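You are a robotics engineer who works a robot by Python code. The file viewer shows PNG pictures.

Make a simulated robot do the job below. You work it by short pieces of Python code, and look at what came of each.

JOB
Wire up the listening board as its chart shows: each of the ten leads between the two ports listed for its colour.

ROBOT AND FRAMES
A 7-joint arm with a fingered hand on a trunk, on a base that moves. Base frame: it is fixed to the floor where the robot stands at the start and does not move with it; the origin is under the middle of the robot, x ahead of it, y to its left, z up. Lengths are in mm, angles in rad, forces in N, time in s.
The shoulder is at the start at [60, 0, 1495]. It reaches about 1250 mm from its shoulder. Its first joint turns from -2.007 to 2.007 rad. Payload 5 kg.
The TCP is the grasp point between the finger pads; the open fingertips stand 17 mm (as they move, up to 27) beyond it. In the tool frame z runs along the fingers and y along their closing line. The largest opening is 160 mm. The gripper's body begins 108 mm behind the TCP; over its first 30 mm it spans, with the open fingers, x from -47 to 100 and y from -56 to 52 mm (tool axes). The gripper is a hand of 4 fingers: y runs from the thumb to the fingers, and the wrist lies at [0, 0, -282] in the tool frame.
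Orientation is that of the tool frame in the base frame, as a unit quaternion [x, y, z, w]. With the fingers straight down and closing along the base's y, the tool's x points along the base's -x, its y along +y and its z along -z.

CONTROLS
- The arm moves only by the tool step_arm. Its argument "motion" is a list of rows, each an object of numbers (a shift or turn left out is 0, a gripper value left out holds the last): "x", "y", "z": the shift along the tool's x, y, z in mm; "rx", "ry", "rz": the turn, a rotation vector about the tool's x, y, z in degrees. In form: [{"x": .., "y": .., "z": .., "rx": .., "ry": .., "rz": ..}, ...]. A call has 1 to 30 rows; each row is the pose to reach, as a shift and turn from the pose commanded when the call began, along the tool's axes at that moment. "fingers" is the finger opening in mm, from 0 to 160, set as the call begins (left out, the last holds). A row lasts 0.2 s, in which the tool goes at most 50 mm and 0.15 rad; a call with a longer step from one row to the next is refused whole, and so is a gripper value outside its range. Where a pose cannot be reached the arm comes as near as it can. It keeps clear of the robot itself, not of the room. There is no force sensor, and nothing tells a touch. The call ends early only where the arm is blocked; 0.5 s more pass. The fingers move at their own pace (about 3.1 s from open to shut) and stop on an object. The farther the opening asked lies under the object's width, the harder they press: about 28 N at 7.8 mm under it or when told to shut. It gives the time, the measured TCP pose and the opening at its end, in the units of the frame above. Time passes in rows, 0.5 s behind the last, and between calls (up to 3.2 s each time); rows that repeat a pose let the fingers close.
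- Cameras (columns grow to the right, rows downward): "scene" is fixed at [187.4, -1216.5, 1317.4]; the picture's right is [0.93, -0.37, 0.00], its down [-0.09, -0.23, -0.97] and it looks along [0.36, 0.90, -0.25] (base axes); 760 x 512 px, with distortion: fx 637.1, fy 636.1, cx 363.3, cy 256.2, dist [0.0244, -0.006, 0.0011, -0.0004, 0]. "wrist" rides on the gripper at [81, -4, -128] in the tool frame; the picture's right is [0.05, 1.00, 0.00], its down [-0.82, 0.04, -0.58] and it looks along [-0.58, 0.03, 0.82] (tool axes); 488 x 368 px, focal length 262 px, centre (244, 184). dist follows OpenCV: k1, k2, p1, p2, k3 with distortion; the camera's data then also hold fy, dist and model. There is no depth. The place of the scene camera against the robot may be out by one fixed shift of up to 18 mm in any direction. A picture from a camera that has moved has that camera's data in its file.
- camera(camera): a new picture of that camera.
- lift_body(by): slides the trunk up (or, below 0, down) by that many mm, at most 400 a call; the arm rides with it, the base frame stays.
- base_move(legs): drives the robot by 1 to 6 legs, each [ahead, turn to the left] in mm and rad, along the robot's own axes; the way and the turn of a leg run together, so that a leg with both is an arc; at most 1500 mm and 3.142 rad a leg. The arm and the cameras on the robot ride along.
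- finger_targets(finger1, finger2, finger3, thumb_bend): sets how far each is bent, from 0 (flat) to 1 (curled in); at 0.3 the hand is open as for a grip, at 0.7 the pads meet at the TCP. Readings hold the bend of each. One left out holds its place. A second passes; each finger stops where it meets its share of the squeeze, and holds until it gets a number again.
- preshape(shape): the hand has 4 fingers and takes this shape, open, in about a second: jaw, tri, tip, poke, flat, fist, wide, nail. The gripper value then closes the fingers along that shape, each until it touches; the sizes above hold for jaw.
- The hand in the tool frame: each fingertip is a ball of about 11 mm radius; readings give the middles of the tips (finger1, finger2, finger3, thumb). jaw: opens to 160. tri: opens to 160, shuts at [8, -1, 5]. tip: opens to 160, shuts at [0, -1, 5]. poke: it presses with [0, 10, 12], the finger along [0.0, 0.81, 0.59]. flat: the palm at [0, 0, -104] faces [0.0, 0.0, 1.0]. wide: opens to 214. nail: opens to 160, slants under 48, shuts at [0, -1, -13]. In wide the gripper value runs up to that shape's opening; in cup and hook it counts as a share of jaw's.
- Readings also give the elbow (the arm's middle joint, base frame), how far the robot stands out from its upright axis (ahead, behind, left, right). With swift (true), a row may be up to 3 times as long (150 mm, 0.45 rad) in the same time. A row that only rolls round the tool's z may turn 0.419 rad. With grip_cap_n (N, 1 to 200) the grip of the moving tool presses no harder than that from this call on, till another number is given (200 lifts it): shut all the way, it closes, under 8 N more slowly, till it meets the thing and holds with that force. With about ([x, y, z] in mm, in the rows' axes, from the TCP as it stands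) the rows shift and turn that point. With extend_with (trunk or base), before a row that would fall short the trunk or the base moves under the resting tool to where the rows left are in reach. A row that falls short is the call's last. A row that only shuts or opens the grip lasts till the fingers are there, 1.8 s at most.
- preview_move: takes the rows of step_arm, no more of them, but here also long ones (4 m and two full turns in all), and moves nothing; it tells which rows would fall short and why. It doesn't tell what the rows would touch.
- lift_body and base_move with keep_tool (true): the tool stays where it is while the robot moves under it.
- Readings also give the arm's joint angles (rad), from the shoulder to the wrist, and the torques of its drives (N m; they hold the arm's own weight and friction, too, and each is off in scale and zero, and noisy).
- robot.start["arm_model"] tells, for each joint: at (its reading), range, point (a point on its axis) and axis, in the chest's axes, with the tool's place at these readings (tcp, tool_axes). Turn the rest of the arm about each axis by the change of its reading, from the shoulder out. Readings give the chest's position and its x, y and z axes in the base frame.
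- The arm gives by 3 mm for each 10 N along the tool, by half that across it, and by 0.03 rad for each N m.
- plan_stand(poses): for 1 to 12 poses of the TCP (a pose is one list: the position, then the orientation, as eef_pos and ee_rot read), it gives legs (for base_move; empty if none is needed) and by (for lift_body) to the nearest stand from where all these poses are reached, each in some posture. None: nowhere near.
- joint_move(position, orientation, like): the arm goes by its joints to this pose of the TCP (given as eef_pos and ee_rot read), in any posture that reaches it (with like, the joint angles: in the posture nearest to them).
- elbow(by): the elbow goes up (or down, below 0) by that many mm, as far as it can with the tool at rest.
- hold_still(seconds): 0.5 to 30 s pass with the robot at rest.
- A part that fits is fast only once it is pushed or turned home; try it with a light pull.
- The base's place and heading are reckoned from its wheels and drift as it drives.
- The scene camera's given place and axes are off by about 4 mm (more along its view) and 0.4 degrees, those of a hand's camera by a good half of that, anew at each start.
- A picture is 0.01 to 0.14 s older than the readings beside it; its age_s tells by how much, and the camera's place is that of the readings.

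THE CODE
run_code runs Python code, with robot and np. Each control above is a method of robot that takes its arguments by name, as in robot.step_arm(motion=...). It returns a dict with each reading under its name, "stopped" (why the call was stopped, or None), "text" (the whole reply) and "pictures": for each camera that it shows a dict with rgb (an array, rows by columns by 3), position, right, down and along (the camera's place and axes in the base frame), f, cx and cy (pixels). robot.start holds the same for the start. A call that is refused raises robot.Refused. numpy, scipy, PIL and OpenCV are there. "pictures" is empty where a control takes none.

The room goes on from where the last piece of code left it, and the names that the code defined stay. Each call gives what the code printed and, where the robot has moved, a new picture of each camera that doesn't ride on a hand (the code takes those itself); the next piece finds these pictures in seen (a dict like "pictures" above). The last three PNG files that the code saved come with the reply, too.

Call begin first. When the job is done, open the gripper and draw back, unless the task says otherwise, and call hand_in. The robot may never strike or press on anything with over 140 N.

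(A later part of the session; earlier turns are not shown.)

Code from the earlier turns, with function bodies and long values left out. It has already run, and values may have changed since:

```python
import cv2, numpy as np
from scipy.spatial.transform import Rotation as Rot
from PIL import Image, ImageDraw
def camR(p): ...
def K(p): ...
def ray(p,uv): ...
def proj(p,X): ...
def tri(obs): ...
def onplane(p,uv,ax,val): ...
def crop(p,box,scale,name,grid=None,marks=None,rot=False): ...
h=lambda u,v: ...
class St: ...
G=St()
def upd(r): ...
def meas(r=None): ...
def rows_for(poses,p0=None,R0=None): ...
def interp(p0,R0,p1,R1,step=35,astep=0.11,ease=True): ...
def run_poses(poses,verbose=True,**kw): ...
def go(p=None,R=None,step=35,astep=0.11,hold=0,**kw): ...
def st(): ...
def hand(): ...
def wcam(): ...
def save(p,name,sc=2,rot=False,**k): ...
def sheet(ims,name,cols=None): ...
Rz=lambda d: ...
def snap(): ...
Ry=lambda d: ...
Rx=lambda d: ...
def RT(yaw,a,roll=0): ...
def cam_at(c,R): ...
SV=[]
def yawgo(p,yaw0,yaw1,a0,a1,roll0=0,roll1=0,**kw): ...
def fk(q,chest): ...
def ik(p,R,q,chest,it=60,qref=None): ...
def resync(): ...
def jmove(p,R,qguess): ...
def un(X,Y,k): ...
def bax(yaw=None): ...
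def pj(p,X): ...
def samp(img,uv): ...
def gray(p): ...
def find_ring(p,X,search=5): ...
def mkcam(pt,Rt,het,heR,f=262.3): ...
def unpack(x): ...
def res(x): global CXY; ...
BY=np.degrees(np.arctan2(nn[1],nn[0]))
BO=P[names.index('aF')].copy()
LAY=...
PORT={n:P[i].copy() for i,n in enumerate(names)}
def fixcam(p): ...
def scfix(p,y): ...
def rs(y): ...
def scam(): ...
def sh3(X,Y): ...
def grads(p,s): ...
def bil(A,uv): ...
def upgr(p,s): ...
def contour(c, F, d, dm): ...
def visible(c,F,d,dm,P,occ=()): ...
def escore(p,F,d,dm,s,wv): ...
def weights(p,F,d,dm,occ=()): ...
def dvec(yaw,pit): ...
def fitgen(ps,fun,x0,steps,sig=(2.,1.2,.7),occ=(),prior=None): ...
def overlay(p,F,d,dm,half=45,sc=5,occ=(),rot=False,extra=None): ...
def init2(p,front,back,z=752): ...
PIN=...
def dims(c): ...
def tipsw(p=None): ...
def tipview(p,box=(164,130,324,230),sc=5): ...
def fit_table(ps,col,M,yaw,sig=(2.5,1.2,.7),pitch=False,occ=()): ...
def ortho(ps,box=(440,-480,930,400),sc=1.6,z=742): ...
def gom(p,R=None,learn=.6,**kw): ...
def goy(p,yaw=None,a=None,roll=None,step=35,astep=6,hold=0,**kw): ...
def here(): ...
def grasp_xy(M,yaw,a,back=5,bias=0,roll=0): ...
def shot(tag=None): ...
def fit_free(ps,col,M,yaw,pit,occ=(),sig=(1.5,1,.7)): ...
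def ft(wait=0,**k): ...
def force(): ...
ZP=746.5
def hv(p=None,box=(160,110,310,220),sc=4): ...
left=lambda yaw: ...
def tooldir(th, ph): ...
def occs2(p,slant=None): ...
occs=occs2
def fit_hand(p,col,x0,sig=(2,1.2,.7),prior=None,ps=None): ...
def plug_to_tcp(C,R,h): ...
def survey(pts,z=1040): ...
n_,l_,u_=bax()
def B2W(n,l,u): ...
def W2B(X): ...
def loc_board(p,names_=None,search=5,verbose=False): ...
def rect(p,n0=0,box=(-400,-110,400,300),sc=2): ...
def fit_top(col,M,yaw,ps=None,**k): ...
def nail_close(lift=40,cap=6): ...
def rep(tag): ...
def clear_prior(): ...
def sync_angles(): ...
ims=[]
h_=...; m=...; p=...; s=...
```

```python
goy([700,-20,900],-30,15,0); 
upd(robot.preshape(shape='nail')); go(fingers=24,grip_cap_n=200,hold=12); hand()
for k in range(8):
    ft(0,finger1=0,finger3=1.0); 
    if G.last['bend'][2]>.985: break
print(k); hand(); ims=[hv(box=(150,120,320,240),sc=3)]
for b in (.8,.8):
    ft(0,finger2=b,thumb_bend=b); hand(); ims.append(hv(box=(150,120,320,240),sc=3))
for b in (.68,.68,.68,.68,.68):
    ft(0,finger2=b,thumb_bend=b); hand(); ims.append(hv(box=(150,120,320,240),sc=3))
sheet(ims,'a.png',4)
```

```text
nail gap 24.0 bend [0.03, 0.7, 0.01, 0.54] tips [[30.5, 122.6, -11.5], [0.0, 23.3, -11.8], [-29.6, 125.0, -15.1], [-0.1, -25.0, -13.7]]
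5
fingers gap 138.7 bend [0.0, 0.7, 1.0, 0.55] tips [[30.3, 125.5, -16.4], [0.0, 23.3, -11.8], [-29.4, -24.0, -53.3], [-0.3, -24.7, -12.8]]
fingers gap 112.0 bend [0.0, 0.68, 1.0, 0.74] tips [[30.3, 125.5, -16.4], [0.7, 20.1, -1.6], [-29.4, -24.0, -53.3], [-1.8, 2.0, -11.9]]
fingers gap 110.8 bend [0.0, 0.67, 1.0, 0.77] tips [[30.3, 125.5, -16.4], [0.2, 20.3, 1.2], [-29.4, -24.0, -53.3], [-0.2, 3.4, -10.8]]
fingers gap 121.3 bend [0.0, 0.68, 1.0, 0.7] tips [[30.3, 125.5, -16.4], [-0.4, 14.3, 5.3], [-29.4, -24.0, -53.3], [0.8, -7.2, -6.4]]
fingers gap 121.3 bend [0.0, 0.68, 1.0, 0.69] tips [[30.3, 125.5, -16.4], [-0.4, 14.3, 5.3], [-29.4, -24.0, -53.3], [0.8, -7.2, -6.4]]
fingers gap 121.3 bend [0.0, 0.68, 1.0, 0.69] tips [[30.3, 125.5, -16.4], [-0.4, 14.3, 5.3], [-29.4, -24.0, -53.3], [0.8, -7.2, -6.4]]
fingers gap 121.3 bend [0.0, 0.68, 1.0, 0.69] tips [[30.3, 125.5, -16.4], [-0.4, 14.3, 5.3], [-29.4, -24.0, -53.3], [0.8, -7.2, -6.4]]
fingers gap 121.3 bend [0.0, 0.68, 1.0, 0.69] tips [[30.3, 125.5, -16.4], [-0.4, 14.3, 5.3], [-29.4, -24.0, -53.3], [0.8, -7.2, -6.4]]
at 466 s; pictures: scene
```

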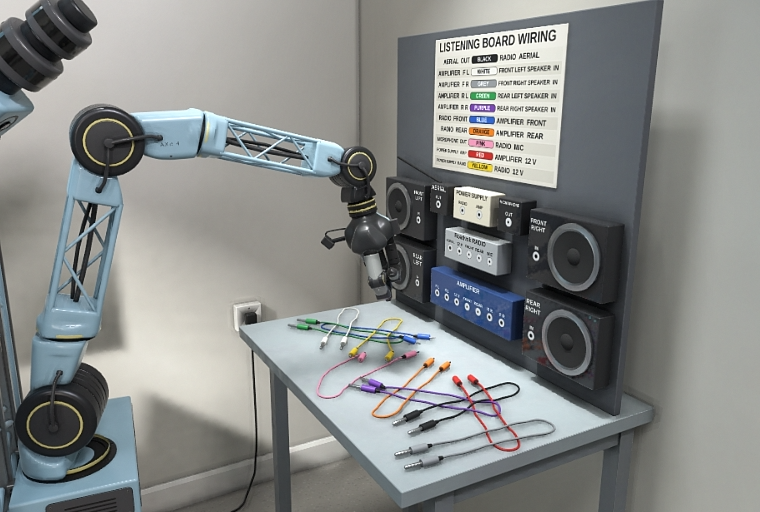

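```python
BOX=[(90,160,198,266),(-65,65,198,266),(-160,-90,198,266),(-95,95,98,168),(-150,150,-31,57),(186,374,117,256),(186,374,-47,92),(-374,-186,117,256),(-374,-186,-47,92)]
def hand_spheres(op=0):
    S=[]
    def chain(x,pts,tag):
        for (y0,z0,r0),(y1,z1,r1) in zip(pts[:-1],pts[1:]):
            for t in np.linspace(0,1,8): S.append((x,y0+(y1-y0)*t,z0+(z1-z0)*t,r0+(r1-r0)*t,tag))
        for y0,z0,r0 in pts[1:3]:
            for dx in (-4,4): S.append((x+dx,y0,z0,r0-1,tag))
    chain(0,[(-18.5-op,-14,12.5),(-41.5-op,-17.3,12.5),(-67-op/2,-50.7,15),(-36,-103,14)],0)
    chain(0,[(13.5+op,-12,10),(38+op,-16.2,10.5),(60+op/2,-48,11.5),(38,-101,11)],1)
    for x,tag in ((30,2),(-30,3)): chain(x,[(125.5,-16,10),(110,-32,10.5),(82,-58,11.5),(38,-101,11)],tag)
    for x in (-25,0,25):
        for y in (-32,0,32):
            for z in (-128,-150): S.append((x,y,z,24,4))
    for x in (60,75,88): S.append((x,-4,-135,16,5))
    for z in range(-180,-260,-20): S.append((0,0,z,34,6))
    S.append((0,0,-282,62,6))
    return np.array(S)
def clear_board(Pb,r):
    # Pb in board coords (n,l,u)
    d=np.full(len(Pb),1e9)
    for l0,l1,u0,u1 in BOX:
        q=np.maximum(np.stack([-Pb[:,0],np.maximum(l0-Pb[:,1],Pb[:,1]-l1),np.maximum(u0-Pb[:,2],Pb[:,2]-u1)],1),-99)
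        dd=np.linalg.norm(np.maximum(q,0),axis=1)+np.minimum(q.max(1),0); d=np.minimum(d,dd)
    for sg in (1,-1):
        for uc in (22,187): d=np.minimum(d,np.hypot(np.hypot(Pb[:,1]-sg*305,Pb[:,2]-uc)-58,Pb[:,0]-1)-5)
    d=np.minimum(d,44-Pb[:,0]); d=np.minimum(d,Pb[:,2]+103)
    return d-r
def clear_plugs(Pb,r,used):
    d=np.full(len(Pb),1e9)
    for n in used:
        l,u=LAY[n]; rad=np.hypot(Pb[:,1]-l,Pb[:,2]-u)
        d=np.minimum(d,np.hypot(np.maximum(rad-6.5,0),np.maximum(-30-Pb[:,0],0)))
        d=np.minimum(d,np.hypot(np.maximum(rad-3,0),np.maximum(-75-Pb[:,0],0)))
    return d-r
def port_clear(port,rho,a,pinch,used,op=4):
    R=RT(BY,a,rho); S=np.vstack([hand_spheres(0),hand_spheres(op)]); tcp=PORT[port]-pinch*n_-R.apply([0,-2,-13])
    Pb=W2B(tcp+R.apply(S[:,:3])); m=S[:,4]>=2
    return clear_board(Pb[m],S[m,3]).min(),clear_plugs(Pb,S[:,3],used).min() if used else 99
ORDER=['sRL','aFL','aRL','a12','aF','aR','aRR','aFR','sRR','rMic','rR','rF','r12','rAer','sFL','sFR','aer','psR','psA','mic']
for a,pin in ((45,19),(40,19)):
  print('a',a)
  for i,n in enumerate(ORDER):
    rs_=np.arange(-100,111,2); c=np.array([port_clear(n,r,a,pin,ORDER[:i]) for r in rs_]); ok=(c.min(1)>0.5)
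    seg=np.flatnonzero(np.diff(np.r_[0,ok,0])).reshape(-1,2)
    print('  ',n,[(int(rs_[s]),int(rs_[e-1]),round(float(c.min(1)[s:e].max()),1)) for s,e in seg])
```

```text
a 45
   sRL [(42, 42, 2.2), (96, 102, 11.2)]
   aFL [(44, 44, 1.8), (56, 80, 18.7)]
   aRL [(34, 60, 13.9)]
   a12 [(26, 40, 6.6)]
   aF [(26, 30, 3.2)]
   aR [(26, 30, 3.2)]
   aRR [(26, 30, 3.1), (92, 102, 15.9)]
   aFR [(26, 30, 3.1), (74, 102, 22.4)]
   sRR [(20, 56, 18.1)]
   rMic [(-36, -34, 1.1), (16, 16, 1.5)]
   rR [(-36, -34, 1.0)]
   rF [(-36, -30, 2.8)]
   r12 [(-36, -30, 2.8)]
   rAer [(-54, -48, 6.5)]
   sFL [(40, 98, 16.4)]
   sFR [(-84, -80, 2.8), (-60, -48, 10.9), (48, 108, 16.8)]
   aer [(12, 110, 33.9)]
   psR [(16, 110, 34.1)]
   psA [(16, 110, 34.0)]
   mic [(16, 90, 26.1)]
a 40
   sRL [(42, 44, 1.0), (96, 102, 9.1)]
   aFL [(44, 44, 1.2), (56, 80, 15.1)]
   aRL [(34, 60, 11.6)]
   a12 [(26, 38, 6.5)]
   aF [(24, 30, 3.1)]
   aR [(24, 30, 3.2)]
   aRR [(24, 30, 3.3), (92, 100, 14.1)]
   aFR [(24, 30, 3.3), (74, 100, 18.7)]
   sRR [(22, 56, 14.5)]
   rMic []
   rR []
   rF [(-34, -30, 2.9)]
   r12 [(-34, -30, 2.9)]
   rAer [(-54, -48, 7.5)]
   sFL [(42, 86, 13.5)]
   sFR [(-84, -82, 1.2), (-60, -46, 9.9), (50, 106, 13.9)]
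   aer [(12, 110, 32.0)]
   psR [(18, 110, 32.1)]
   psA [(18, 110, 32.1)]
   mic [(18, 90, 26.6)]
at 466 s; pictures: none, as the robot has not moved
```

```python
def open_hand():
    if G.last['bend'][2]>.5: upd(robot.preshape(shape='flat'))
    upd(robot.preshape(shape='wide'))
open_hand(); go(hold=8); hand()
TS=survey([(690,-250),(690,-90),(690,70),(690,220)],z=1070)
OB=(470,-450,930,400)
def tmap(ps=None,box=OB,sc=1.7,feet=(),name='a.png'):
    im=ortho(ps or TS,box=box,sc=sc,z=744); dr=ImageDraw.Draw(im)
    for tcp,R,op in feet:
        S=hand_spheres(op); Pw=tcp+R.apply(S[:,:3])
        for X,r in zip(Pw,S[:,3]):
            for hgt,colr in ((14,(255,140,0)),(5,(255,0,0))):
                dz=X[2]-740-hgt
                if dz<r:
                    q=np.sqrt(r*r-max(dz,0)**2)*sc; cx,cy=(box[3]-X[1])*sc,(box[2]-X[0])*sc; dr.ellipse([cx-q,cy-q,cx+q,cy+q],outline=colr)
    if name: im.save(name)
    return im
def px2w(X,Y,box=OB,sc=1.7): return np.array([box[2]-Y/sc,box[3]-X/sc])
tmap()
pv=robot.preview_move(motion=rows_for(interp(G.p,G.R,G.p+[0,-50,0],G.R))); print(pv)
```

```text
wide gap 213.3 bend [0.08, 0.08, 0.08, 0.0] tips [[30.2, 119.6, -11.6], [0.1, 119.9, -11.7], [-30.1, 118.0, -12.0], [0.2, -119.9, -15.3]]
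{'stopped': None, 'text': 'every row is in reach\nfingertips at the last pose, as now bent (base frame): [[714.0, 46.0, 947.0], [690.0, 46.0, 929.0], [665.0, 48.0, 912.0], [687.0, 285.0, 934.0]]', 'every row is in reach': '', 'fingertips at the last pose, as now bent (base frame)': [[714.0, 46.0, 947.0], [690.0, 46.0, 929.0], [665.0, 48.0, 912.0], [687.0, 285.0, 934.0]], 'pictures': {}}
at 481 s; pictures: scene, a.png
```

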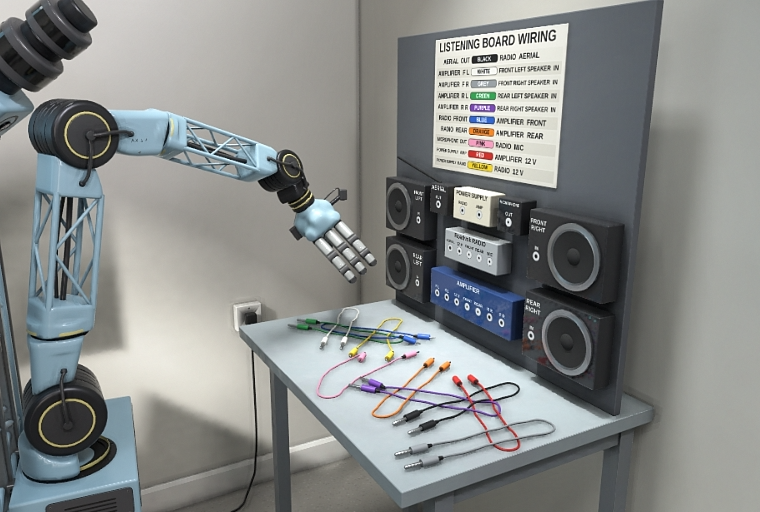

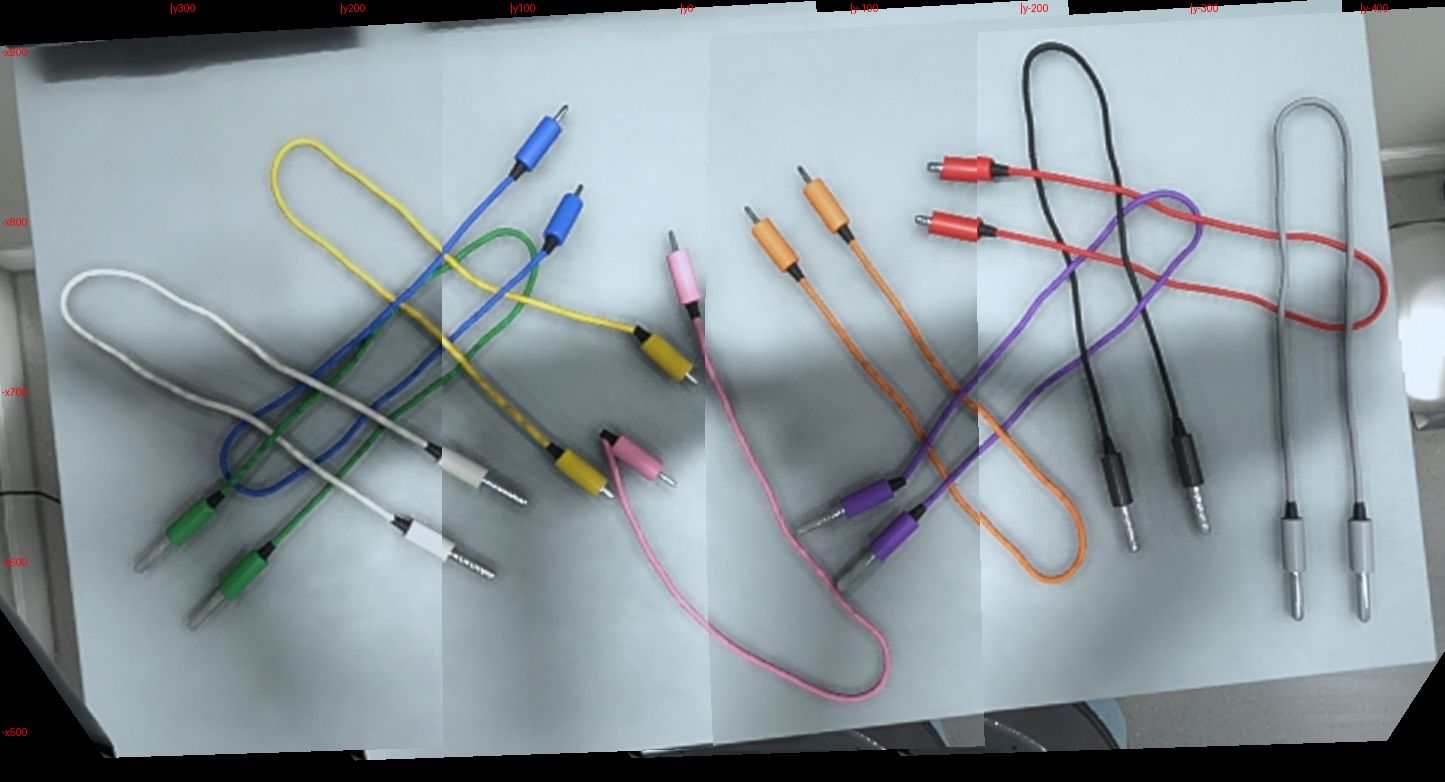

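```python
ZT=740.
def check_path(poses):
    for i in range(0,len(poses),30):
        pass
    sub=poses if len(poses)<=30 else [poses[int(k)] for k in np.linspace(0,len(poses)-1,30)]
    t=robot.preview_move(motion=rows_for(sub))['text']
    if not t.startswith('every row'): raise RuntimeError('preview: '+t[:400])
_run=run_poses
def run_poses(poses,**kw):
    if (G.R.inv()*poses[-1][1]).magnitude()>.15 or np.linalg.norm(poses[-1][0]-G.p)>80: check_path(poses)
    return _run(poses,**kw)
def shape(sh,gap):
    if G.last['shape']!=sh: upd(robot.preshape(shape=sh))
    go(fingers=gap,grip_cap_n=200,hold=2)
    for k in range(5):
        if abs(G.last['finger_gap']-gap)<2.5: break
        go(hold=3)
def hover_fit(col,M,yaw,wide=True,pitch=False):
    p=shot(); best=None; d=dvec(yaw,0);l=left(yaw)
    for dl,da in ([(0,0),(4,0),(-4,0),(0,5),(0,-5)] if wide else [(0,0)]):
        y,s,m=fit_table([p],col,np.r_[M[:2],0]+l*dl+d*da,yaw,sig=(2.2,1.2,.7),occ=occs(p),pitch=pitch)
        if best is None or s>best[1]: best=(y,s,m)
    y,s,m=best; print('hover',col,y,round(s,2),'moved',y[:2]-M[:2]); return y,s,overlay(p,*m,half=55,sc=4.5,occ=occs(p),rot=True),p
def fixed(p,R=None,**k): return go(np.array(p,float)-G.off,R,**k)
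def cage_drag(col,M,hy,dist,bias=0,safe=830):
    goy([*here()[:2],max(safe,here()[2])]); shape('tip',21)
    c=np.r_[M[:2],0]+left(hy)*(1.2+bias); goy([*c[:2],safe],hy,0,0); goy([*c[:2],785],step=15,hold=2)
    y,s,im,p=hover_fit(col,M,M[2]); assert s>.6 and np.linalg.norm(y[:2]-M[:2])<9
    c=np.r_[y[:2],0]+left(hy)*(1.2+bias); goy([*c[:2],768],step=10,hold=1); fixed([*c[:2],760.3],step=5,hold=1)
    v=left(hy)*(dist+np.sign(dist)*4-bias); go(G.p+v,step=5,hold=1); go(G.p-left(hy)*np.sign(dist)*3,hold=1); go(G.p+[0,0,30],step=10,hold=1)
    y2,s,im2,p=hover_fit(col,np.r_[y[:2]+left(hy)[:2]*dist,y[2]],y[2]); return y2,[im,im2]
def pick_hover(col,M,hy=None,roll=3,gap=23,pinch=19,safe=830):
    hy=M[2] if hy is None else hy
    goy([*here()[:2],max(safe,here()[2])]); shape('nail',gap)
    c=np.r_[M[:2],0]-dvec(M[2],0)*(pinch-15)-RT(hy,0,roll).apply([0,-1.5,-8])
    goy([*c[:2],safe],hy,0,roll); goy([*c[:2],766],step=15,hold=2)
    return hover_fit(col,M,M[2])
def pick_do(col,y,roll=3,pinch=19,dyaw=0,z=739.3,lift=40):
    hy=y[2]+dyaw; hy+=360*round((G.yaw-hy)/360)
    c=np.r_[y[:2],0]-dvec(y[2],0)*(pinch-15)-RT(hy,0,roll).apply([0,-1.5,-8])
    goy([*c[:2],755],hy,0,roll,step=8,hold=1); fixed([*c[:2],z],step=5,hold=1); print('down',meas()[0]-[*c[:2],z],force())
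    nail_close(lift); flatten()
    p=shot(); h,s,m=fit_hand(p,col,[-(pinch-15)-1.5,-2,-4,0,0],sig=(1.5,1,.7)); print('inhand',h,round(s,2))
    return h,s,overlay(p,*m,half=55,sc=4.5,occ=occs(p),rot=True)
def flatten(n=5):
    for k in range(n):
        if G.last['shape']=='fingers' and max(G.last['bend'][0],G.last['bend'][2])<.025: break
        ft(0,finger1=0,finger3=0)
W2,s,m,p=fit_top('white',px2w(427,537),-119); W1,s1,m,p=fit_top('white',px2w(463,467),-118); print(W2,s,W1,s1)
goy([640,140,900],W2[2],0,0)
W2,ims=cage_drag('white',W2,W2[2],-18)
y,s,im,p=pick_hover('white',W1); ims+=[im,save(p,None,1.35,rot=True)]
sheet(ims,'a.png',4)
```

```text
[ 613.26  148.08 -119.42] 1.2043419307073913 [ 656.32  128.73 -117.74] 1.2123325288513578
hover white [ 613.66  148.32 -119.2 ] 1.25 moved [0.39 0.24]
hover white [ 606.36  152.09 -133.25] 1.3 moved [ 8.38 -5.06]
hover white [ 656.93  128.37 -119.78] 1.26 moved [ 0.6  -0.36]
at 505 s; pictures: scene
```

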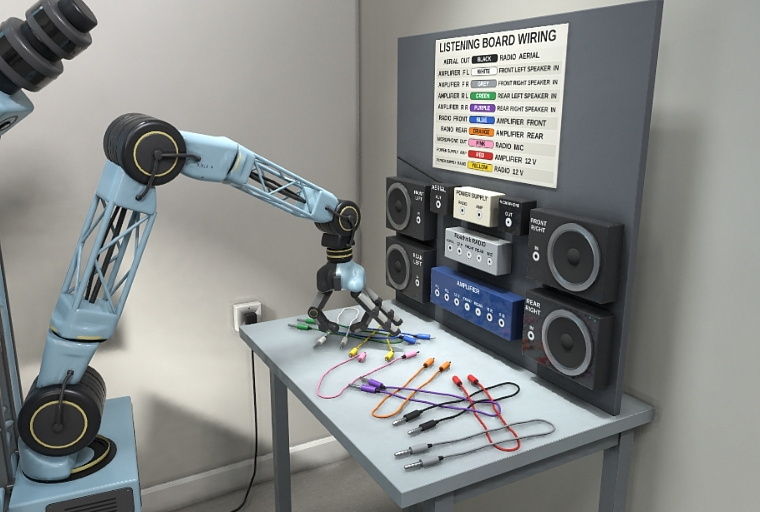

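```python
def sheet(ims,name='a.png',cols=None):
    cols=cols or len(ims); rows=[ims[i:i+cols] for i in range(0,len(ims),cols)]
    W=max(sum(i.width for i in r) for r in rows);H=sum(max(i.height for i in r) for r in rows)
    S=Image.new('RGB',(W,H));y=0
    for r in rows:
        x=0
        for i in r: S.paste(i,(x,y));x+=i.width
        y+=max(i.height for i in r)
    if W>1900: S=S.resize((1900,int(H*1900/W)),Image.LANCZOS)
    S.save(name)
sheet(ims[1:])
```

```text
at 505 s; pictures: a.png
```

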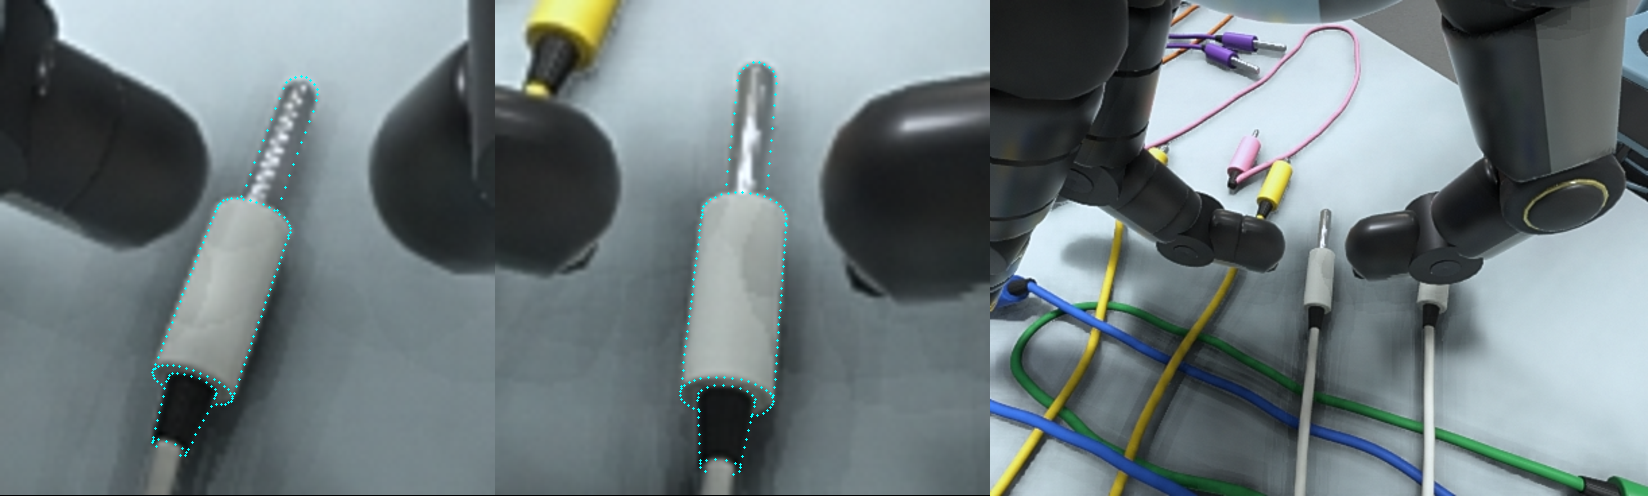

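```python
def pick_do(col,y,roll=3,pinch=19,dyaw=0,z=739.3,lift=40,bias=0):
    hy=y[2]+dyaw; hy+=360*round((G.yaw-hy)/360)
    c=np.r_[y[:2],0]-dvec(y[2],0)*(pinch-15)-RT(hy,0,roll).apply([0,-1.5,-8])+left(hy)*bias
    goy([*c[:2],755],hy,0,roll,step=8,hold=1); fixed([*c[:2],z],step=5,hold=1); print('down',meas()[0]-[*c[:2],z],force())
    nail_close(lift); flatten()
    p=shot(); h,s,m=fit_hand(p,col,[-(pinch-15)-1.5,-2,-4,0,0],sig=(1.5,1,.7)); print('inhand',h,round(s,2))
    return h,s,overlay(p,*m,half=55,sc=4.5,occ=occs(p),rot=True)
h_,s,im=pick_do('white',y,bias=4); ims=[im]
p=SV[-1]; W2,s,m=fit_table([p],'white',W2,W2[2],occ=occs(p)); print(W2,s); ims.append(save(p,None,1.35,rot=True))
sheet(ims)
```

```text
down [ 0.95 -1.6   0.4 ] [ -0.8  -27.42   2.28 -17.55  -0.28  -0.18   0.38]
nail gap 4.3 bend [0.26, 0.74, 0.26, 0.59] tips [[30.4, 95.3, 3.9], [0.4, 11.3, -12.0], [-29.9, 94.9, 3.8], [0.1, -17.3, -14.4]]
inhand [-7.07 -2.11  0.06 -2.01  0.06] 1.23
[ 606.57  151.69 -132.25] 1.049430000385204
at 514 s; pictures: scene, a.png
```

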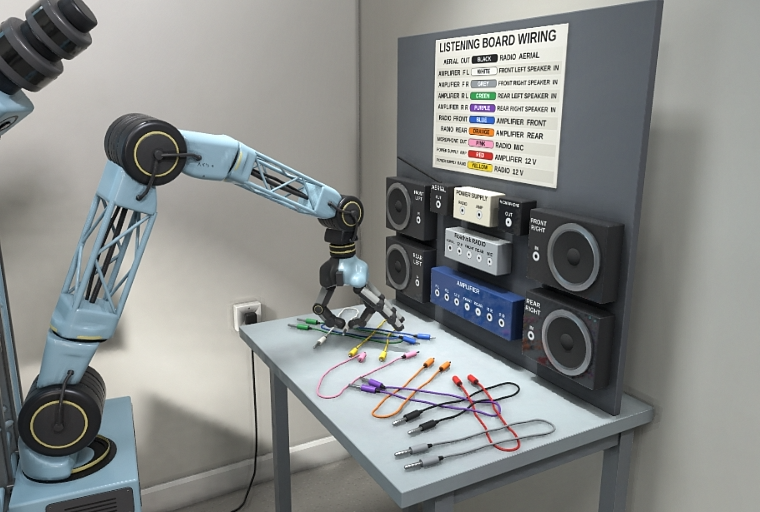

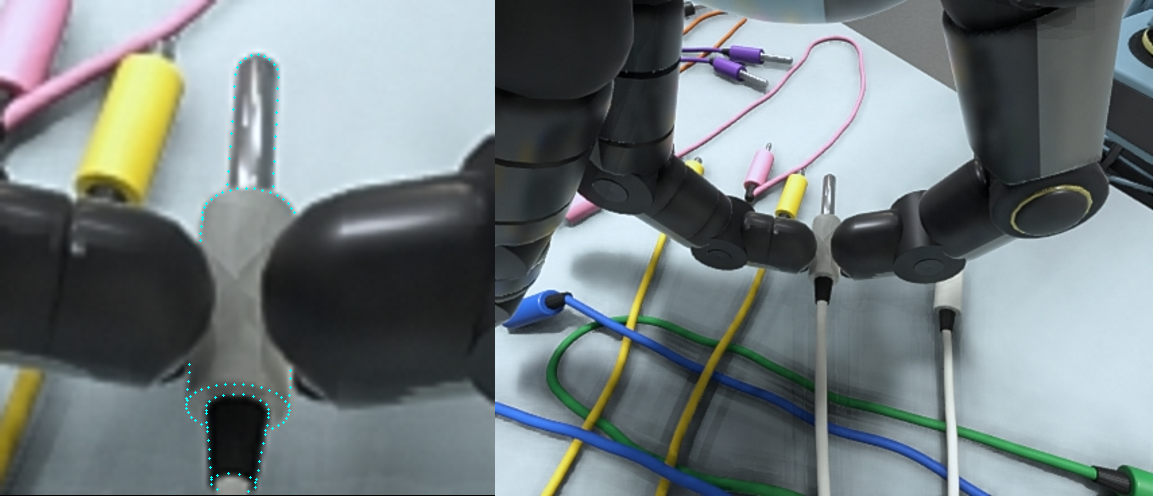

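```python
PV=np.array([0,-2.,-13.]); NOTCH=np.array([0,-2.,-4.5])
def sup_geom(col,S,hy,pinch):
    th=11.8 if PIN[col][0]>20 else 15.3
    Q=np.r_[S[:2],ZP]+dvec(hy,90-th)*9.8+dvec(hy,-th)*(6.5+30-pinch); return Q,th
def sup_hover(col,scol,S,hy,pinch=19,safe=800,h=14):
    Q,th=sup_geom(col,S,hy,pinch); R=RT(hy,-th,0)
    goy([*here()[:2],max(safe,here()[2])],step=15)
    goy([*(Q-R.apply(NOTCH))[:2],safe],hy,-th,0,step=20,astep=5); goy(Q-R.apply(NOTCH)+[0,0,h],step=10,hold=2)
    p=shot(); pm,Rm=p['meas']; oc=occs(p)+[(pm+Rm.apply([x_,-2,-4.5]),7 if x_<12 else 4) for x_ in range(-16,45,4)]
    y,s,m=fit_table([p],scol,S,S[2],occ=oc); print('support',y,round(s,2),'moved',y[:2]-S[:2])
    return y,s,overlay(p,*m,half=70,sc=4,occ=oc,rot=True)
def sup_centre(col,S,pinch=19):
    hy=G.yaw; Q,th=sup_geom(col,S,hy,pinch); R=RT(hy,-th,0); ims=[]
    goy(Q-R.apply(NOTCH)+[0,0,6],step=8,hold=1); fixed(Q-R.apply(NOTCH)-[0,0,1],step=4,hold=1); print('touch',meas()[0]-(Q-R.apply(NOTCH)),force())
    ims.append(hv(box=(170,110,310,240),sc=3.5))
    R2=RT(hy,0,0); T=Q-R2.apply(PV); T[2]=max(T[2]-.5,738.7)
    fixed(T,R2,step=3,astep=.06,hold=2,fingers=12,grip_cap_n=200); G.a=0; print('eased',meas()[0]-T,force()); hand()
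    ims.append(hv(box=(170,110,310,240),sc=3.5))
    nail_close(25,cap=7); flatten()
    p=shot(); h,s,m=fit_hand(p,col,[-(pinch-15)-1.5,-1.5,-10,th,0],sig=(2,1,.7)); print('inhand',h,round(s,2))
    return h,s,ims+[overlay(p,*m,half=55,sc=4.1,occ=occs(p),rot=True)]
W2,s,im=sup_hover('white','white',W2,W2[2]-90); ims=[im,save(SV[-1],None,1.5,rot=True)]; st()
sheet(ims)
```

```text
support [ 604.66  153.93 -130.03] 0.36 moved [-1.91  2.24]
t 521.8 pos [589.9 162.9 762.2] err [-0.04 -0.26  0.94] rerr(deg) [0.23 0.03 0.33] gap 126.2 q [-0.218, 0.143, 0.188, 1.988, -0.26, 0.939, 2.854]
at 522 s; pictures: scene, a.png
```

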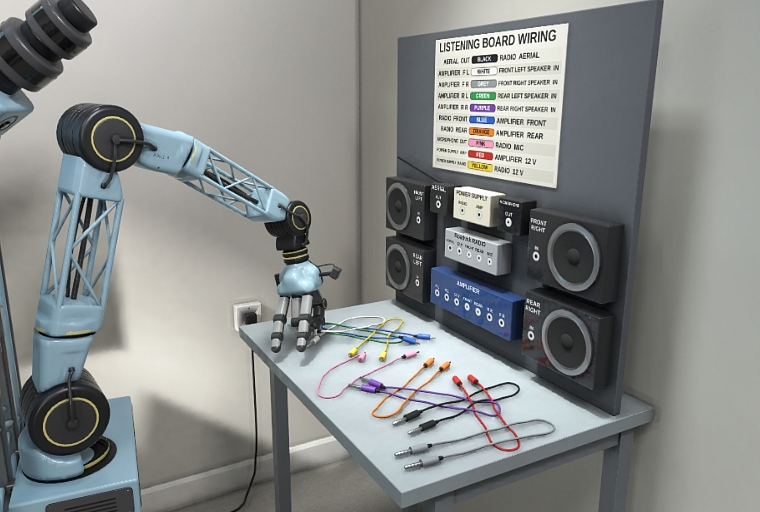

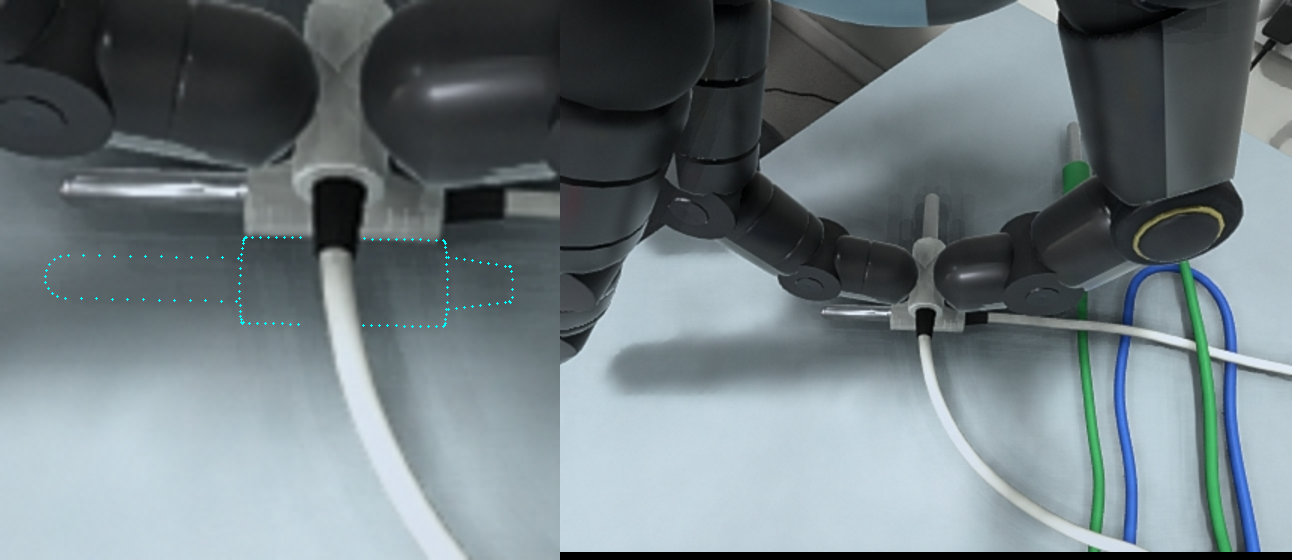

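```python
def search_table(p,col,M,yaw,rng=20,yr=20,occ=(),step=2.5,top=4):
    dm=dims(col); C=[]
    for dy in np.arange(-yr,yr+.1,10):
        d=dvec(yaw+dy,0); w=weights(p,np.r_[M[:2],ZP]+15*d,d,dm,())
        for a in np.arange(-rng,rng+.1,step):
            for b in np.arange(-rng,rng+.1,step):
                X=np.r_[M[0]+a,M[1]+b,ZP]; C.append((escore(p,X+15*d,d,dm,2.,w)/w.sum(),X,yaw+dy))
    C.sort(key=lambda c:-c[0]); out=[];used=[]
    for sc_,X,yw in C:
        if any(np.linalg.norm(X-u)<4 for u in used): continue
        used.append(X); out.append(fit_table([p],col,X,yw,sig=(2,1.2,.7),occ=occ))
        if len(out)>=top: break
    return max(out,key=lambda o:o[1])
def held_occ(p):
    pm,Rm=p['meas']; return occs(p)+[(pm+Rm.apply([x_,-2,-4.5]),7 if x_<12 else 4) for x_ in range(-16,45,4)]
import time; t0=time.time()
p=SV[-1]; W2,s,m=search_table(p,'white',W2,W2[2],occ=held_occ(p)); print(W2,s,time.time()-t0); ims=[overlay(p,*m,half=55,sc=4.1,occ=held_occ(p),rot=True)]
if s>.8:
    h_,s,im=sup_centre('white',W2); ims+=im
sheet(ims)
```

```text
[ 594.49  162.47 -131.32] 1.151431579360366 2.1786272525787354
touch [-0.46  0.16 -0.51] [  0.56 -20.51  -0.55 -16.34  -0.6   -0.03   0.17]
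eased [-1.28 -0.06 -0.21] [ -1.51 -23.04   1.78 -18.33  -0.27   0.06   0.33]
nail gap 11.7 bend [0.05, 0.73, 0.02, 0.56] tips [[30.2, 120.0, -10.1], [-0.7, 14.6, -11.8], [-29.9, 124.2, -15.4], [-0.3, -20.9, -13.3]]
nail gap 9.6 bend [0.24, 0.73, 0.27, 0.57] tips [[29.8, 97.8, 3.8], [0.6, 13.2, -10.9], [-30.0, 93.8, 4.1], [0.3, -19.9, -13.4]]
inhand [-9.9  -0.75 -3.49 11.25 10.43] 0.98
at 530 s; pictures: scene, a.png
```

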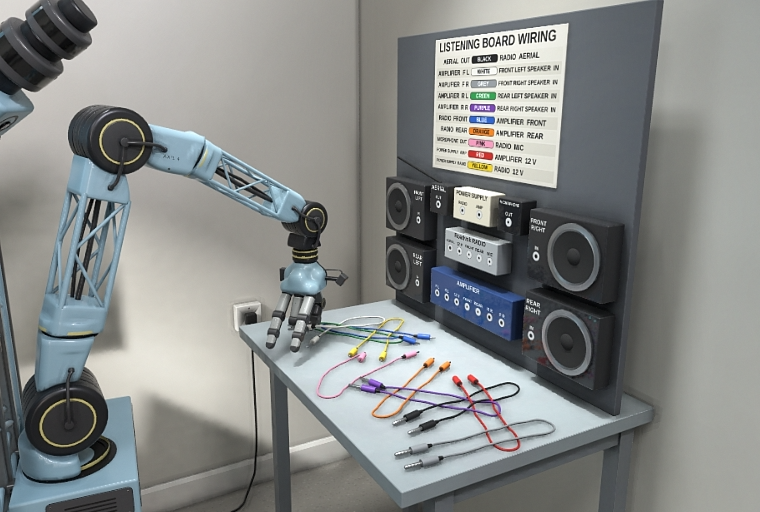

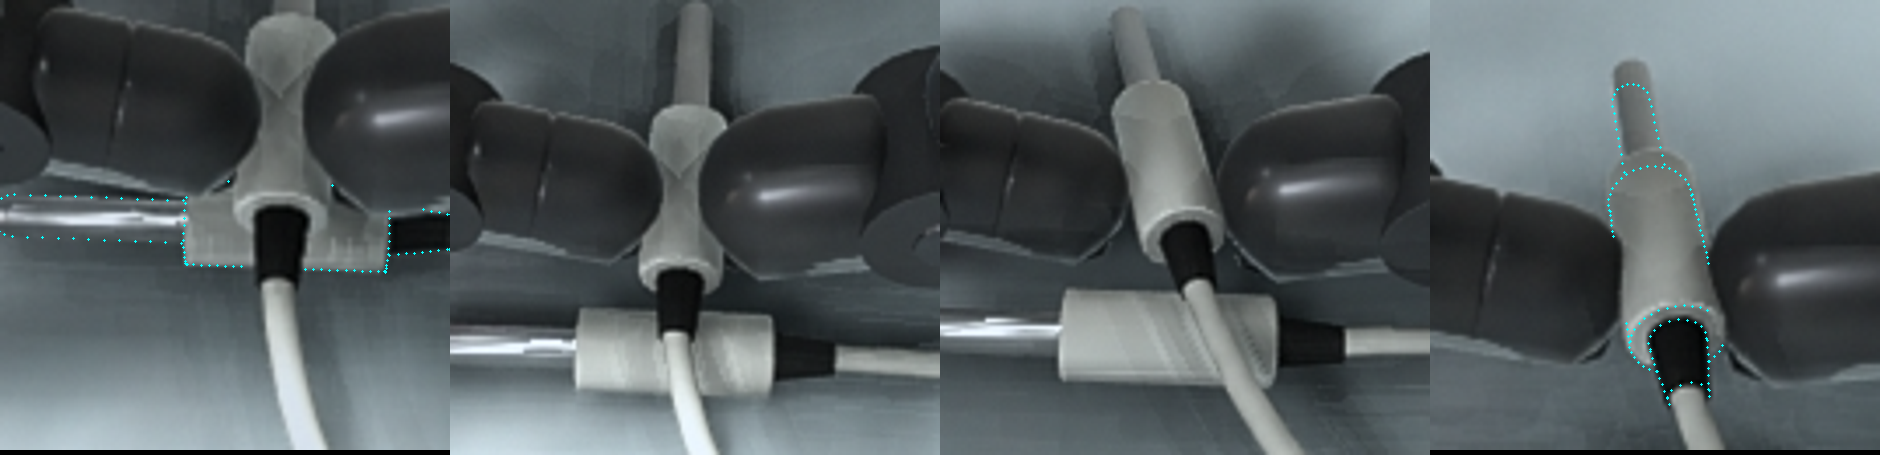

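```python
def dims_h(col):
    dm=dims(col); return {k:v*.98 for k,v in dm.items()}
def hand_model(p,col,x):
    # x: pinch distance from front, lateral y, offset (away from palm +), angle a, yaw
    pm,Rm=p['meas']; t=np.array(p['tips']); c=np.array([0,x[1],(t[1][2]+t[3][2])/2]); dt=tooldir(x[3],x[4]); nn=tooldir(x[3]+90,0)
    Ft=c+nn*x[2]+dt*x[0]; return pm+Rm.apply(Ft),Rm.apply(dt),dims_h(col)
def fit_hand2(p,col,x0,sd=(3,2,4,15,8),starts=None,extra=()):
    x0=np.array(x0,float);sd=np.array(sd,float); oc=occs(p); fun=lambda x:hand_model(p,col,x); pr=lambda x:(((x-x0)/sd)**2).sum()*1.0
    C=[]
    for da in np.linspace(-1,1,7)*sd[3]:
        for dy in np.linspace(-1,1,5)*sd[4]:
            xb=x0+[0,0,0,da,dy]; w=weights(p,*fun(xb),oc)
            for do in np.linspace(-1,1,7)*sd[2]:
                for dl in (-1.2,0,1.2):
                    x=xb+[0,dl,do,0,0]; C.append((escore(p,*fun(x),1.5,w)/w.sum(),x))
    C.sort(key=lambda c:-c[0]); out=[];used=[]
    for s,x in C:
        if any(np.abs((x-u)/[1,1.3,1.5,6,5]).max()<1 for u in used): continue
        used.append(x); out.append(fitgen([p]+list(extra),fun,x,[1,.6,1,2,2],sig=(1.3,.8,.6),occ=oc,prior=pr))
        if len(out)>=5: break
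    out.sort(key=lambda o:-o[1]); x,s=out[0]
    print('inhand',x,round(s,2),'| alt',[(round(o[1],2),o[0].round(1).tolist()) for o in out[1:] if np.abs(o[0]-x).max()>1.5][:1])
    return x,s,fun(x)
t0=time.time(); p=SV[-1]; H,s,m=fit_hand2(p,'white',[19,-2,3,8,8]); print(time.time()-t0)
sheet([overlay(p,*m,half=55,sc=5,occ=occs(p),rot=True)])
```

```text
inhand [21.1  -2.07  0.78  7.93 10.52] 1.01 | alt [(np.float64(0.9), [20.8, -1.9, 1.3, 15.8, 9.4])]
4.439323902130127
at 530 s; pictures: a.png
```

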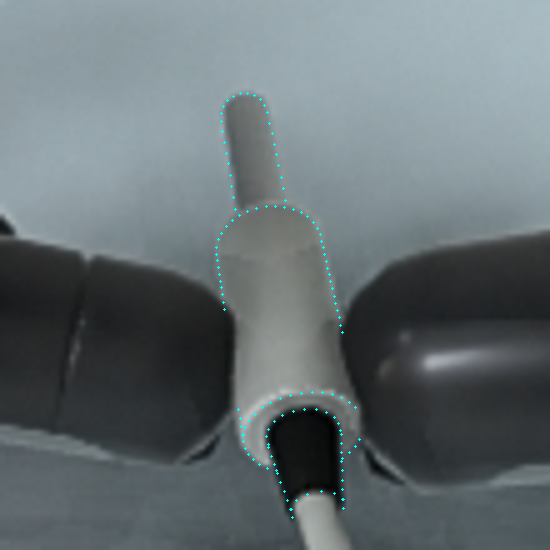

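```python
EN=-421.3; EZ=ZT-BO[2]
def clear_table(Pw,r):
    Pb=W2B(Pw); q=np.stack([EN-Pb[:,0],Pb[:,2]-EZ],1)
    return np.linalg.norm(np.maximum(q,0),axis=1)+np.minimum(q.max(1),0)-r
HS=hand_spheres(1.5)
NAILS=np.array([[x_,y_,z_,.8,7] for x_ in (-8,8) for y_,z_ in ((-10,-1.5),(7,-1.5))]); HSN=np.vstack([HS,NAILS])
def edge_pose(psi,t,rho,a,l0,s=16,ph=0,r=3.1):
    R=RT(BY-180+psi,t,rho); d=R.apply(tooldir(a,ph)); nn=np.cross(d,l_); nn/=np.linalg.norm(nn)
    if nn@(u_-n_)<0: nn=-nn
    Q=B2W(EN,l0,EZ)+nn*r+d*s; return Q-R.apply(PV),R,d,nn
def edge_clear(psi,t,rho,a,s=16,pinch=20):
    T_,R,d,nn=edge_pose(psi,t,rho,a,0,s); c=clear_table(T_+R.apply(HSN[:,:3]),HSN[:,3])
    pen=min(nn@u_,-nn@n_)
    c=c-np.where(HSN[:,4]>=2,np.where(HSN[:,4]==7,0,6),0)
    return c.min(),HSN[c.argmin(),4],pen
for a in (45,55,62,70,80):
    best=max(((edge_clear(ps_,t,r_,a),ps_,t,r_) for ps_ in range(-30,41,5) for t in range(-20,51,5) for r_ in range(-30,31,3) if edge_clear(ps_,t,r_,a)[2]>0.05),key=lambda c:c[0][0])
    print(a,best)
```

```text
45 ((np.float64(2.281365056269811), np.float64(1.0), np.float64(0.08730010861162729)), 25, 40, 27)
55 ((np.float64(0.2652663160717168), np.float64(1.0), np.float64(0.26897492395283384)), 25, 40, 27)
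62 ((np.float64(-1.1620823730835355), np.float64(1.0), np.float64(0.6077255108707644)), 15, 25, 27)
70 ((np.float64(-3.1608776677202997), np.float64(1.0), np.float64(0.6895898732805992)), 15, 25, 27)
80 ((np.float64(-5.667824035703546), np.float64(1.0), np.float64(0.5313438705688487)), 15, 25, 27)
at 530 s; pictures: none, as the robot has not moved
```

```python
def edge_det(psi,t,rho,a,s):
    T_,R,d,nn=edge_pose(psi,t,rho,a,0,s); c=clear_table(T_+R.apply(HSN[:,:3]),HSN[:,3])
    return [round(float(c[HSN[:,4]==k].min()),1) for k in (0,1,2,5,7)]
for s in (17,19):
  for psi,t,rho in [(0,0,12),(0,10,14),(5,10,15),(5,20,15),(10,20,20),(10,30,20),(15,25,27),(15,35,25),(10,15,24)]:
    print(s,(psi,t,rho),[(a,edge_det(psi,t,rho,a,s)) for a in (45,55,65)])
```

```text
17 (0, 0, 12) [(45, [-1.3, 0.9, 9.9, 93.4, 5.4]), (55, [-3.2, -1.2, 7.6, 91.1, 3.5]), (65, [-5.5, -3.5, 5.7, 89.2, 1.2])]
17 (0, 10, 14) [(45, [-2.1, 3.0, 11.8, 78.4, 9.0]), (55, [-4.4, 0.6, 9.2, 75.8, 7.5]), (65, [-6.8, -1.7, 7.0, 73.6, 5.6])]
17 (5, 10, 15) [(45, [2.0, 0.3, 14.0, 77.9, 7.7]), (55, [-0.9, -2.5, 11.4, 75.4, 6.2]), (65, [-3.8, -5.2, 9.1, 73.1, 4.2])]
17 (5, 20, 15) [(45, [-0.7, 2.1, 11.7, 61.0, 11.0]), (55, [-3.6, -0.5, 8.9, 58.3, 10.0]), (65, [-6.6, -3.2, 6.4, 55.7, 8.5])]
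17 (10, 20, 20) [(45, [-0.4, 2.7, 22.7, 58.8, 9.4]), (55, [-2.4, 0.2, 20.0, 56.1, 8.3]), (65, [-4.3, -2.6, 17.5, 53.6, 6.7])]
17 (10, 30, 20) [(45, [-5.1, 4.5, 20.8, 40.1, 12.4]), (55, [-7.0, 2.3, 18.0, 37.3, 11.8]), (65, [-8.5, -0.6, 15.3, 34.6, 10.7])]
17 (15, 25, 27) [(45, [1.9, 3.0, 36.8, 46.2, 9.0]), (55, [0.9, 0.9, 34.1, 43.6, 8.0]), (65, [-1.0, -1.6, 31.6, 41.1, 6.5])]
17 (15, 35, 25) [(45, [-3.1, 4.5, 30.9, 28.4, 12.0]), (55, [-4.2, 2.7, 28.2, 25.6, 11.4]), (65, [-6.2, 0.4, 25.5, 23.0, 10.4])]
17 (10, 15, 24) [(45, [0.9, 2.4, 32.4, 65.0, 7.6]), (55, [-0.5, 0.2, 29.8, 62.4, 6.2]), (65, [-2.3, -2.2, 27.5, 60.1, 4.4])]
19 (0, 0, 12) [(45, [0.1, 2.1, 8.5, 92.0, 6.8]), (55, [-2.1, -0.1, 6.0, 89.5, 4.6]), (65, [-4.7, -2.7, 3.9, 87.4, 2.0])]
19 (0, 10, 14) [(45, [-1.0, 4.1, 10.6, 77.3, 10.6]), (55, [-4.0, 1.7, 7.8, 74.5, 8.9]), (65, [-7.2, -0.6, 5.4, 72.0, 6.7])]
19 (5, 10, 15) [(45, [2.5, 1.0, 12.8, 76.8, 9.3]), (55, [-0.6, -1.8, 10.0, 74.0, 7.6]), (65, [-3.8, -4.4, 7.6, 71.5, 5.3])]
19 (5, 20, 15) [(45, [-0.5, 2.9, 10.9, 60.2, 12.8]), (55, [-3.6, 0.3, 7.8, 57.2, 11.6]), (65, [-6.9, -2.4, 5.0, 54.4, 9.8])]
19 (10, 20, 20) [(45, [0.9, 3.2, 21.9, 58.0, 11.2]), (55, [-1.1, -0.0, 18.9, 55.1, 9.9]), (65, [-3.0, -3.3, 16.2, 52.3, 8.0])]
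19 (10, 30, 20) [(45, [-3.7, 5.5, 20.3, 39.6, 14.3]), (55, [-5.5, 2.4, 17.2, 36.5, 13.5]), (65, [-7.0, -0.9, 14.3, 33.6, 12.2])]
19 (15, 25, 27) [(45, [3.6, 4.2, 36.1, 45.6, 10.7]), (55, [2.2, 1.8, 33.2, 42.7, 9.5]), (65, [-0.3, -0.9, 30.5, 39.9, 7.8])]
19 (15, 35, 25) [(45, [-1.3, 5.9, 30.6, 28.0, 13.8]), (55, [-2.9, 3.8, 27.5, 25.0, 13.2]), (65, [-4.9, 1.3, 24.6, 22.1, 12.0])]
19 (10, 15, 24) [(45, [2.6, 3.6, 31.4, 64.1, 9.2]), (55, [1.0, 1.2, 28.6, 61.3, 7.6]), (65, [-1.1, -1.7, 26.1, 58.7, 5.6])]
at 530 s; pictures: none, as the robot has not moved
```

```python
def edge_swivel(col,H,l0,target=56,s=17.5,pose=(10,15,24),safe=800):
    psi,t,rho=pose; a0=H[3]; ph=H[4]; ims=[]
    T_,R,d,nn=edge_pose(psi,t,rho,a0,l0,s,ph)
    goy([*here()[:2],max(safe,here()[2])],step=15)
    goy([*T_[:2],safe],BY-180+psi,t,rho,step=20,astep=5); goy(T_+nn*10,step=10,hold=2); st()
    p=shot(); ims.append(crop(p,(90,100,400,330),2,None,rot=True,marks=pj(p,B2W(np.full(9,EN),l0+np.linspace(-80,80,9),np.full(9,EZ)))))
    ps=[(edge_pose(psi,t,rho,a,l0,s,ph*(1-.5*(a-a0)/(target-a0)))[0]-G.off,R) for a in np.linspace(a0,target,12)]
    run_poses(ps+[ps[-1]]*2); st(); print(force()); ims.append(hv(box=(170,110,310,240),sc=3.5))
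    nn=edge_pose(psi,t,rho,target,l0,s,ph/2)[3]
    go(G.p+nn*12,step=4); go(G.p+[0,0,45],step=10,hold=2)
    p=shot(); H2,sc_,m=fit_hand2(p,col,[H[0],H[1],H[2],target-4,ph/2],sd=(2,2,3,14,8))
    return H2,ims+[overlay(p,*m,half=45,sc=5,occ=occs(p),rot=True)]
H,ims=edge_swivel('white',H,170); hand(); sheet(ims)
```

```text
t 537.0 pos [457.4 103.7 744.9] err [ 0.85 -1.04  0.56] rerr(deg) [0.26 0.18 0.06] gap 133.0 q [-0.215, 0.133, 0.29, 2.115, -0.38, 1.29, 2.028]
t 539.9 pos [457.9 100.3 721.2] err [ 0.53 -1.1   0.08] rerr(deg) [0.26 0.18 0.06] gap 132.2 q [-0.161, 0.164, 0.346, 2.142, -0.405, 1.244, 2.059]
[ -0.19 -21.31   1.99 -16.6   -0.86   0.75   0.2 ]
inhand [21.65 -1.19 -1.94 36.34 -2.15] 1.26 | alt [(np.float64(1.06), [20.7, -0.7, -0.9, 44.2, 1.2])]
fingers gap 132.2 bend [0.01, 0.74, 0.01, 0.58] tips [[30.0, 125.6, -16.0], [0.5, 12.0, -13.6], [-30.4, 126.1, -16.1], [0.3, -18.3, -14.6]]
at 543 s; pictures: scene, a.png
```

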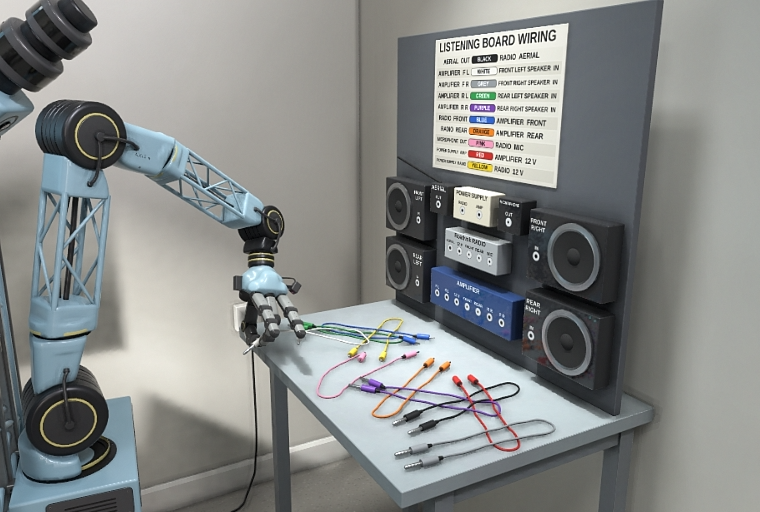

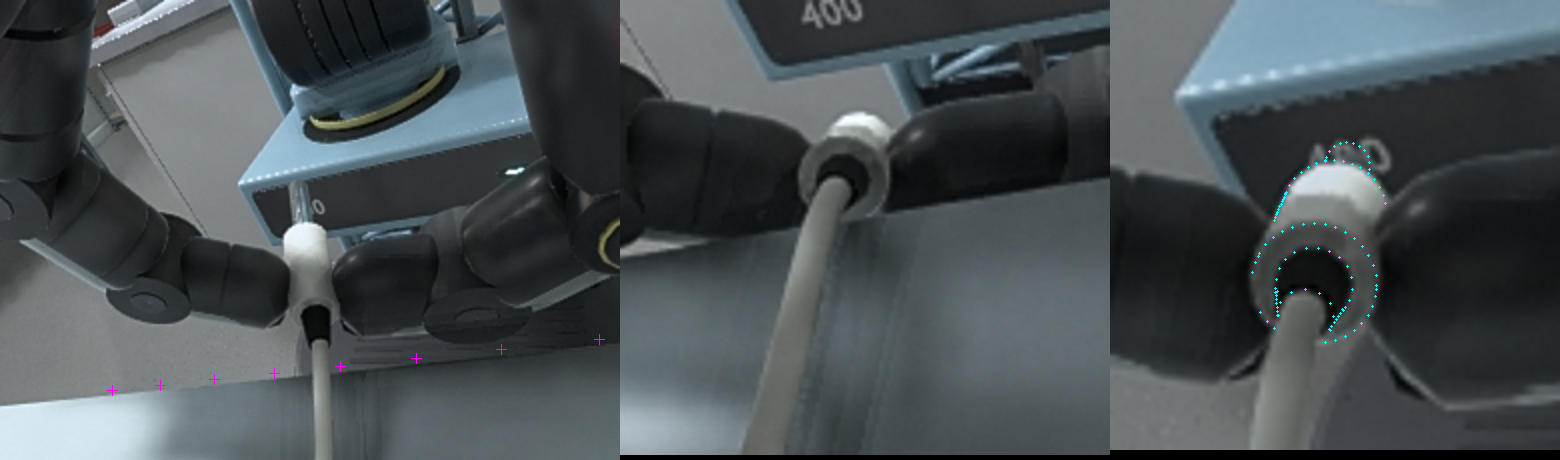

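```python
def rot_a2b(a,b):
    v=np.cross(a,b); s=np.linalg.norm(v); return Rot.from_rotvec(v/max(s,1e-9)*np.arctan2(s,a@b))
def tip_tool(col,H,tips=None):
    t=np.array(tips or G.tips); c=np.array([0,H[1],(t[1][2]+t[3][2])/2]); dt=tooldir(H[3],H[4])
    return c+tooldir(H[3]+90,0)*H[2]+dt*(H[0]+dims_h(col)['Lp']),dt
def port_pose(col,H,port,rho,n):
    tp,dt=tip_tool(col,H); R=RT(BY,H[3],rho)*rot_a2b(dt,tooldir(H[3],0)); return PORT[port]+n*n_-R.apply(tp),R
def goR(p,R,**k):
    r=go(np.array(p,float)-G.off,R,**k); sync_angles(); return r
def look_port(col,H,port,sd=(1.5,1.2,1.5,6,5),refit=True,half=45):
    p=shot(); G.tips=p['tips']; pm,Rm,nr,rms=loc_board(p,verbose=True)
    if refit: H,s,m=fit_hand2(p,col,H,sd=sd)
    else: m=hand_model(p,col,H)
    tp,dt=tip_tool(col,H); tb=W2B(pm+Rm.apply(tp))-W2B(PORT[port]); db=np.array([n_,l_,u_])@Rm.apply(dt)
    print('tip n,l,u',tb,'dir deg',np.degrees(db[1:]),'hand off',pm-G.p)
    G.off=pm-G.p; G.roff=Rm*G.R.inv()
    return H,tb,overlay(p,*m,half=half,sc=5,occ=occs(p),rot=True,extra=[PORT[port]]),p
def squeeze(cap=28):
    go(fingers=0,grip_cap_n=cap,hold=4); g=G.last['finger_gap']; flatten(); print('gap',g); hand()
goy([520,110,850],step=15); goy([640,90,880],-60,30,10,step=20,astep=5)
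squeeze(22); G.tips=G.last['fingertips']
T_,R=port_pose('white',H,'aFL',66,-25)
goy(T_-n_*70+[0,0,20],BY,H[3],66,step=20,astep=5); goR(T_,R,step=15,hold=2); st()
H,tb,im,p=look_port('white',H,'aFL',sd=(2,2,3,10,8)); sheet([im,save(p,None,1.5,rot=True)])
```

```text
gap 6.1
fingers gap 131.6 bend [0.0, 0.74, 0.01, 0.87] tips [[29.9, 127.0, -16.9], [0.5, 12.0, -13.6], [-29.6, 123.5, -13.9], [-0.6, -15.9, -14.8]]
t 562.1 pos [827.6 122.5 839.5] err [1.46 0.02 1.15] rerr(deg) [ 0.33  0.15 -0.25] gap 131.5 q [-0.016, 0.454, -0.232, 1.827, 1.634, 1.161, -2.491]
loc 4 [ 0.2  -0.5  -0.51] [-0.05  0.01  0.12] rms 0.022
inhand [20.04 -0.75 -2.33 36.21 -3.05] 1.46 | alt [(np.float64(1.27), [20.0, -1.1, -3.5, 30.6, -4.7])]
tip n,l,u [-26.93   0.71  -0.18] dir deg [-0.61 -0.9 ] hand off [ 1.66 -0.48  0.65]
at 562 s; pictures: scene, a.png
```

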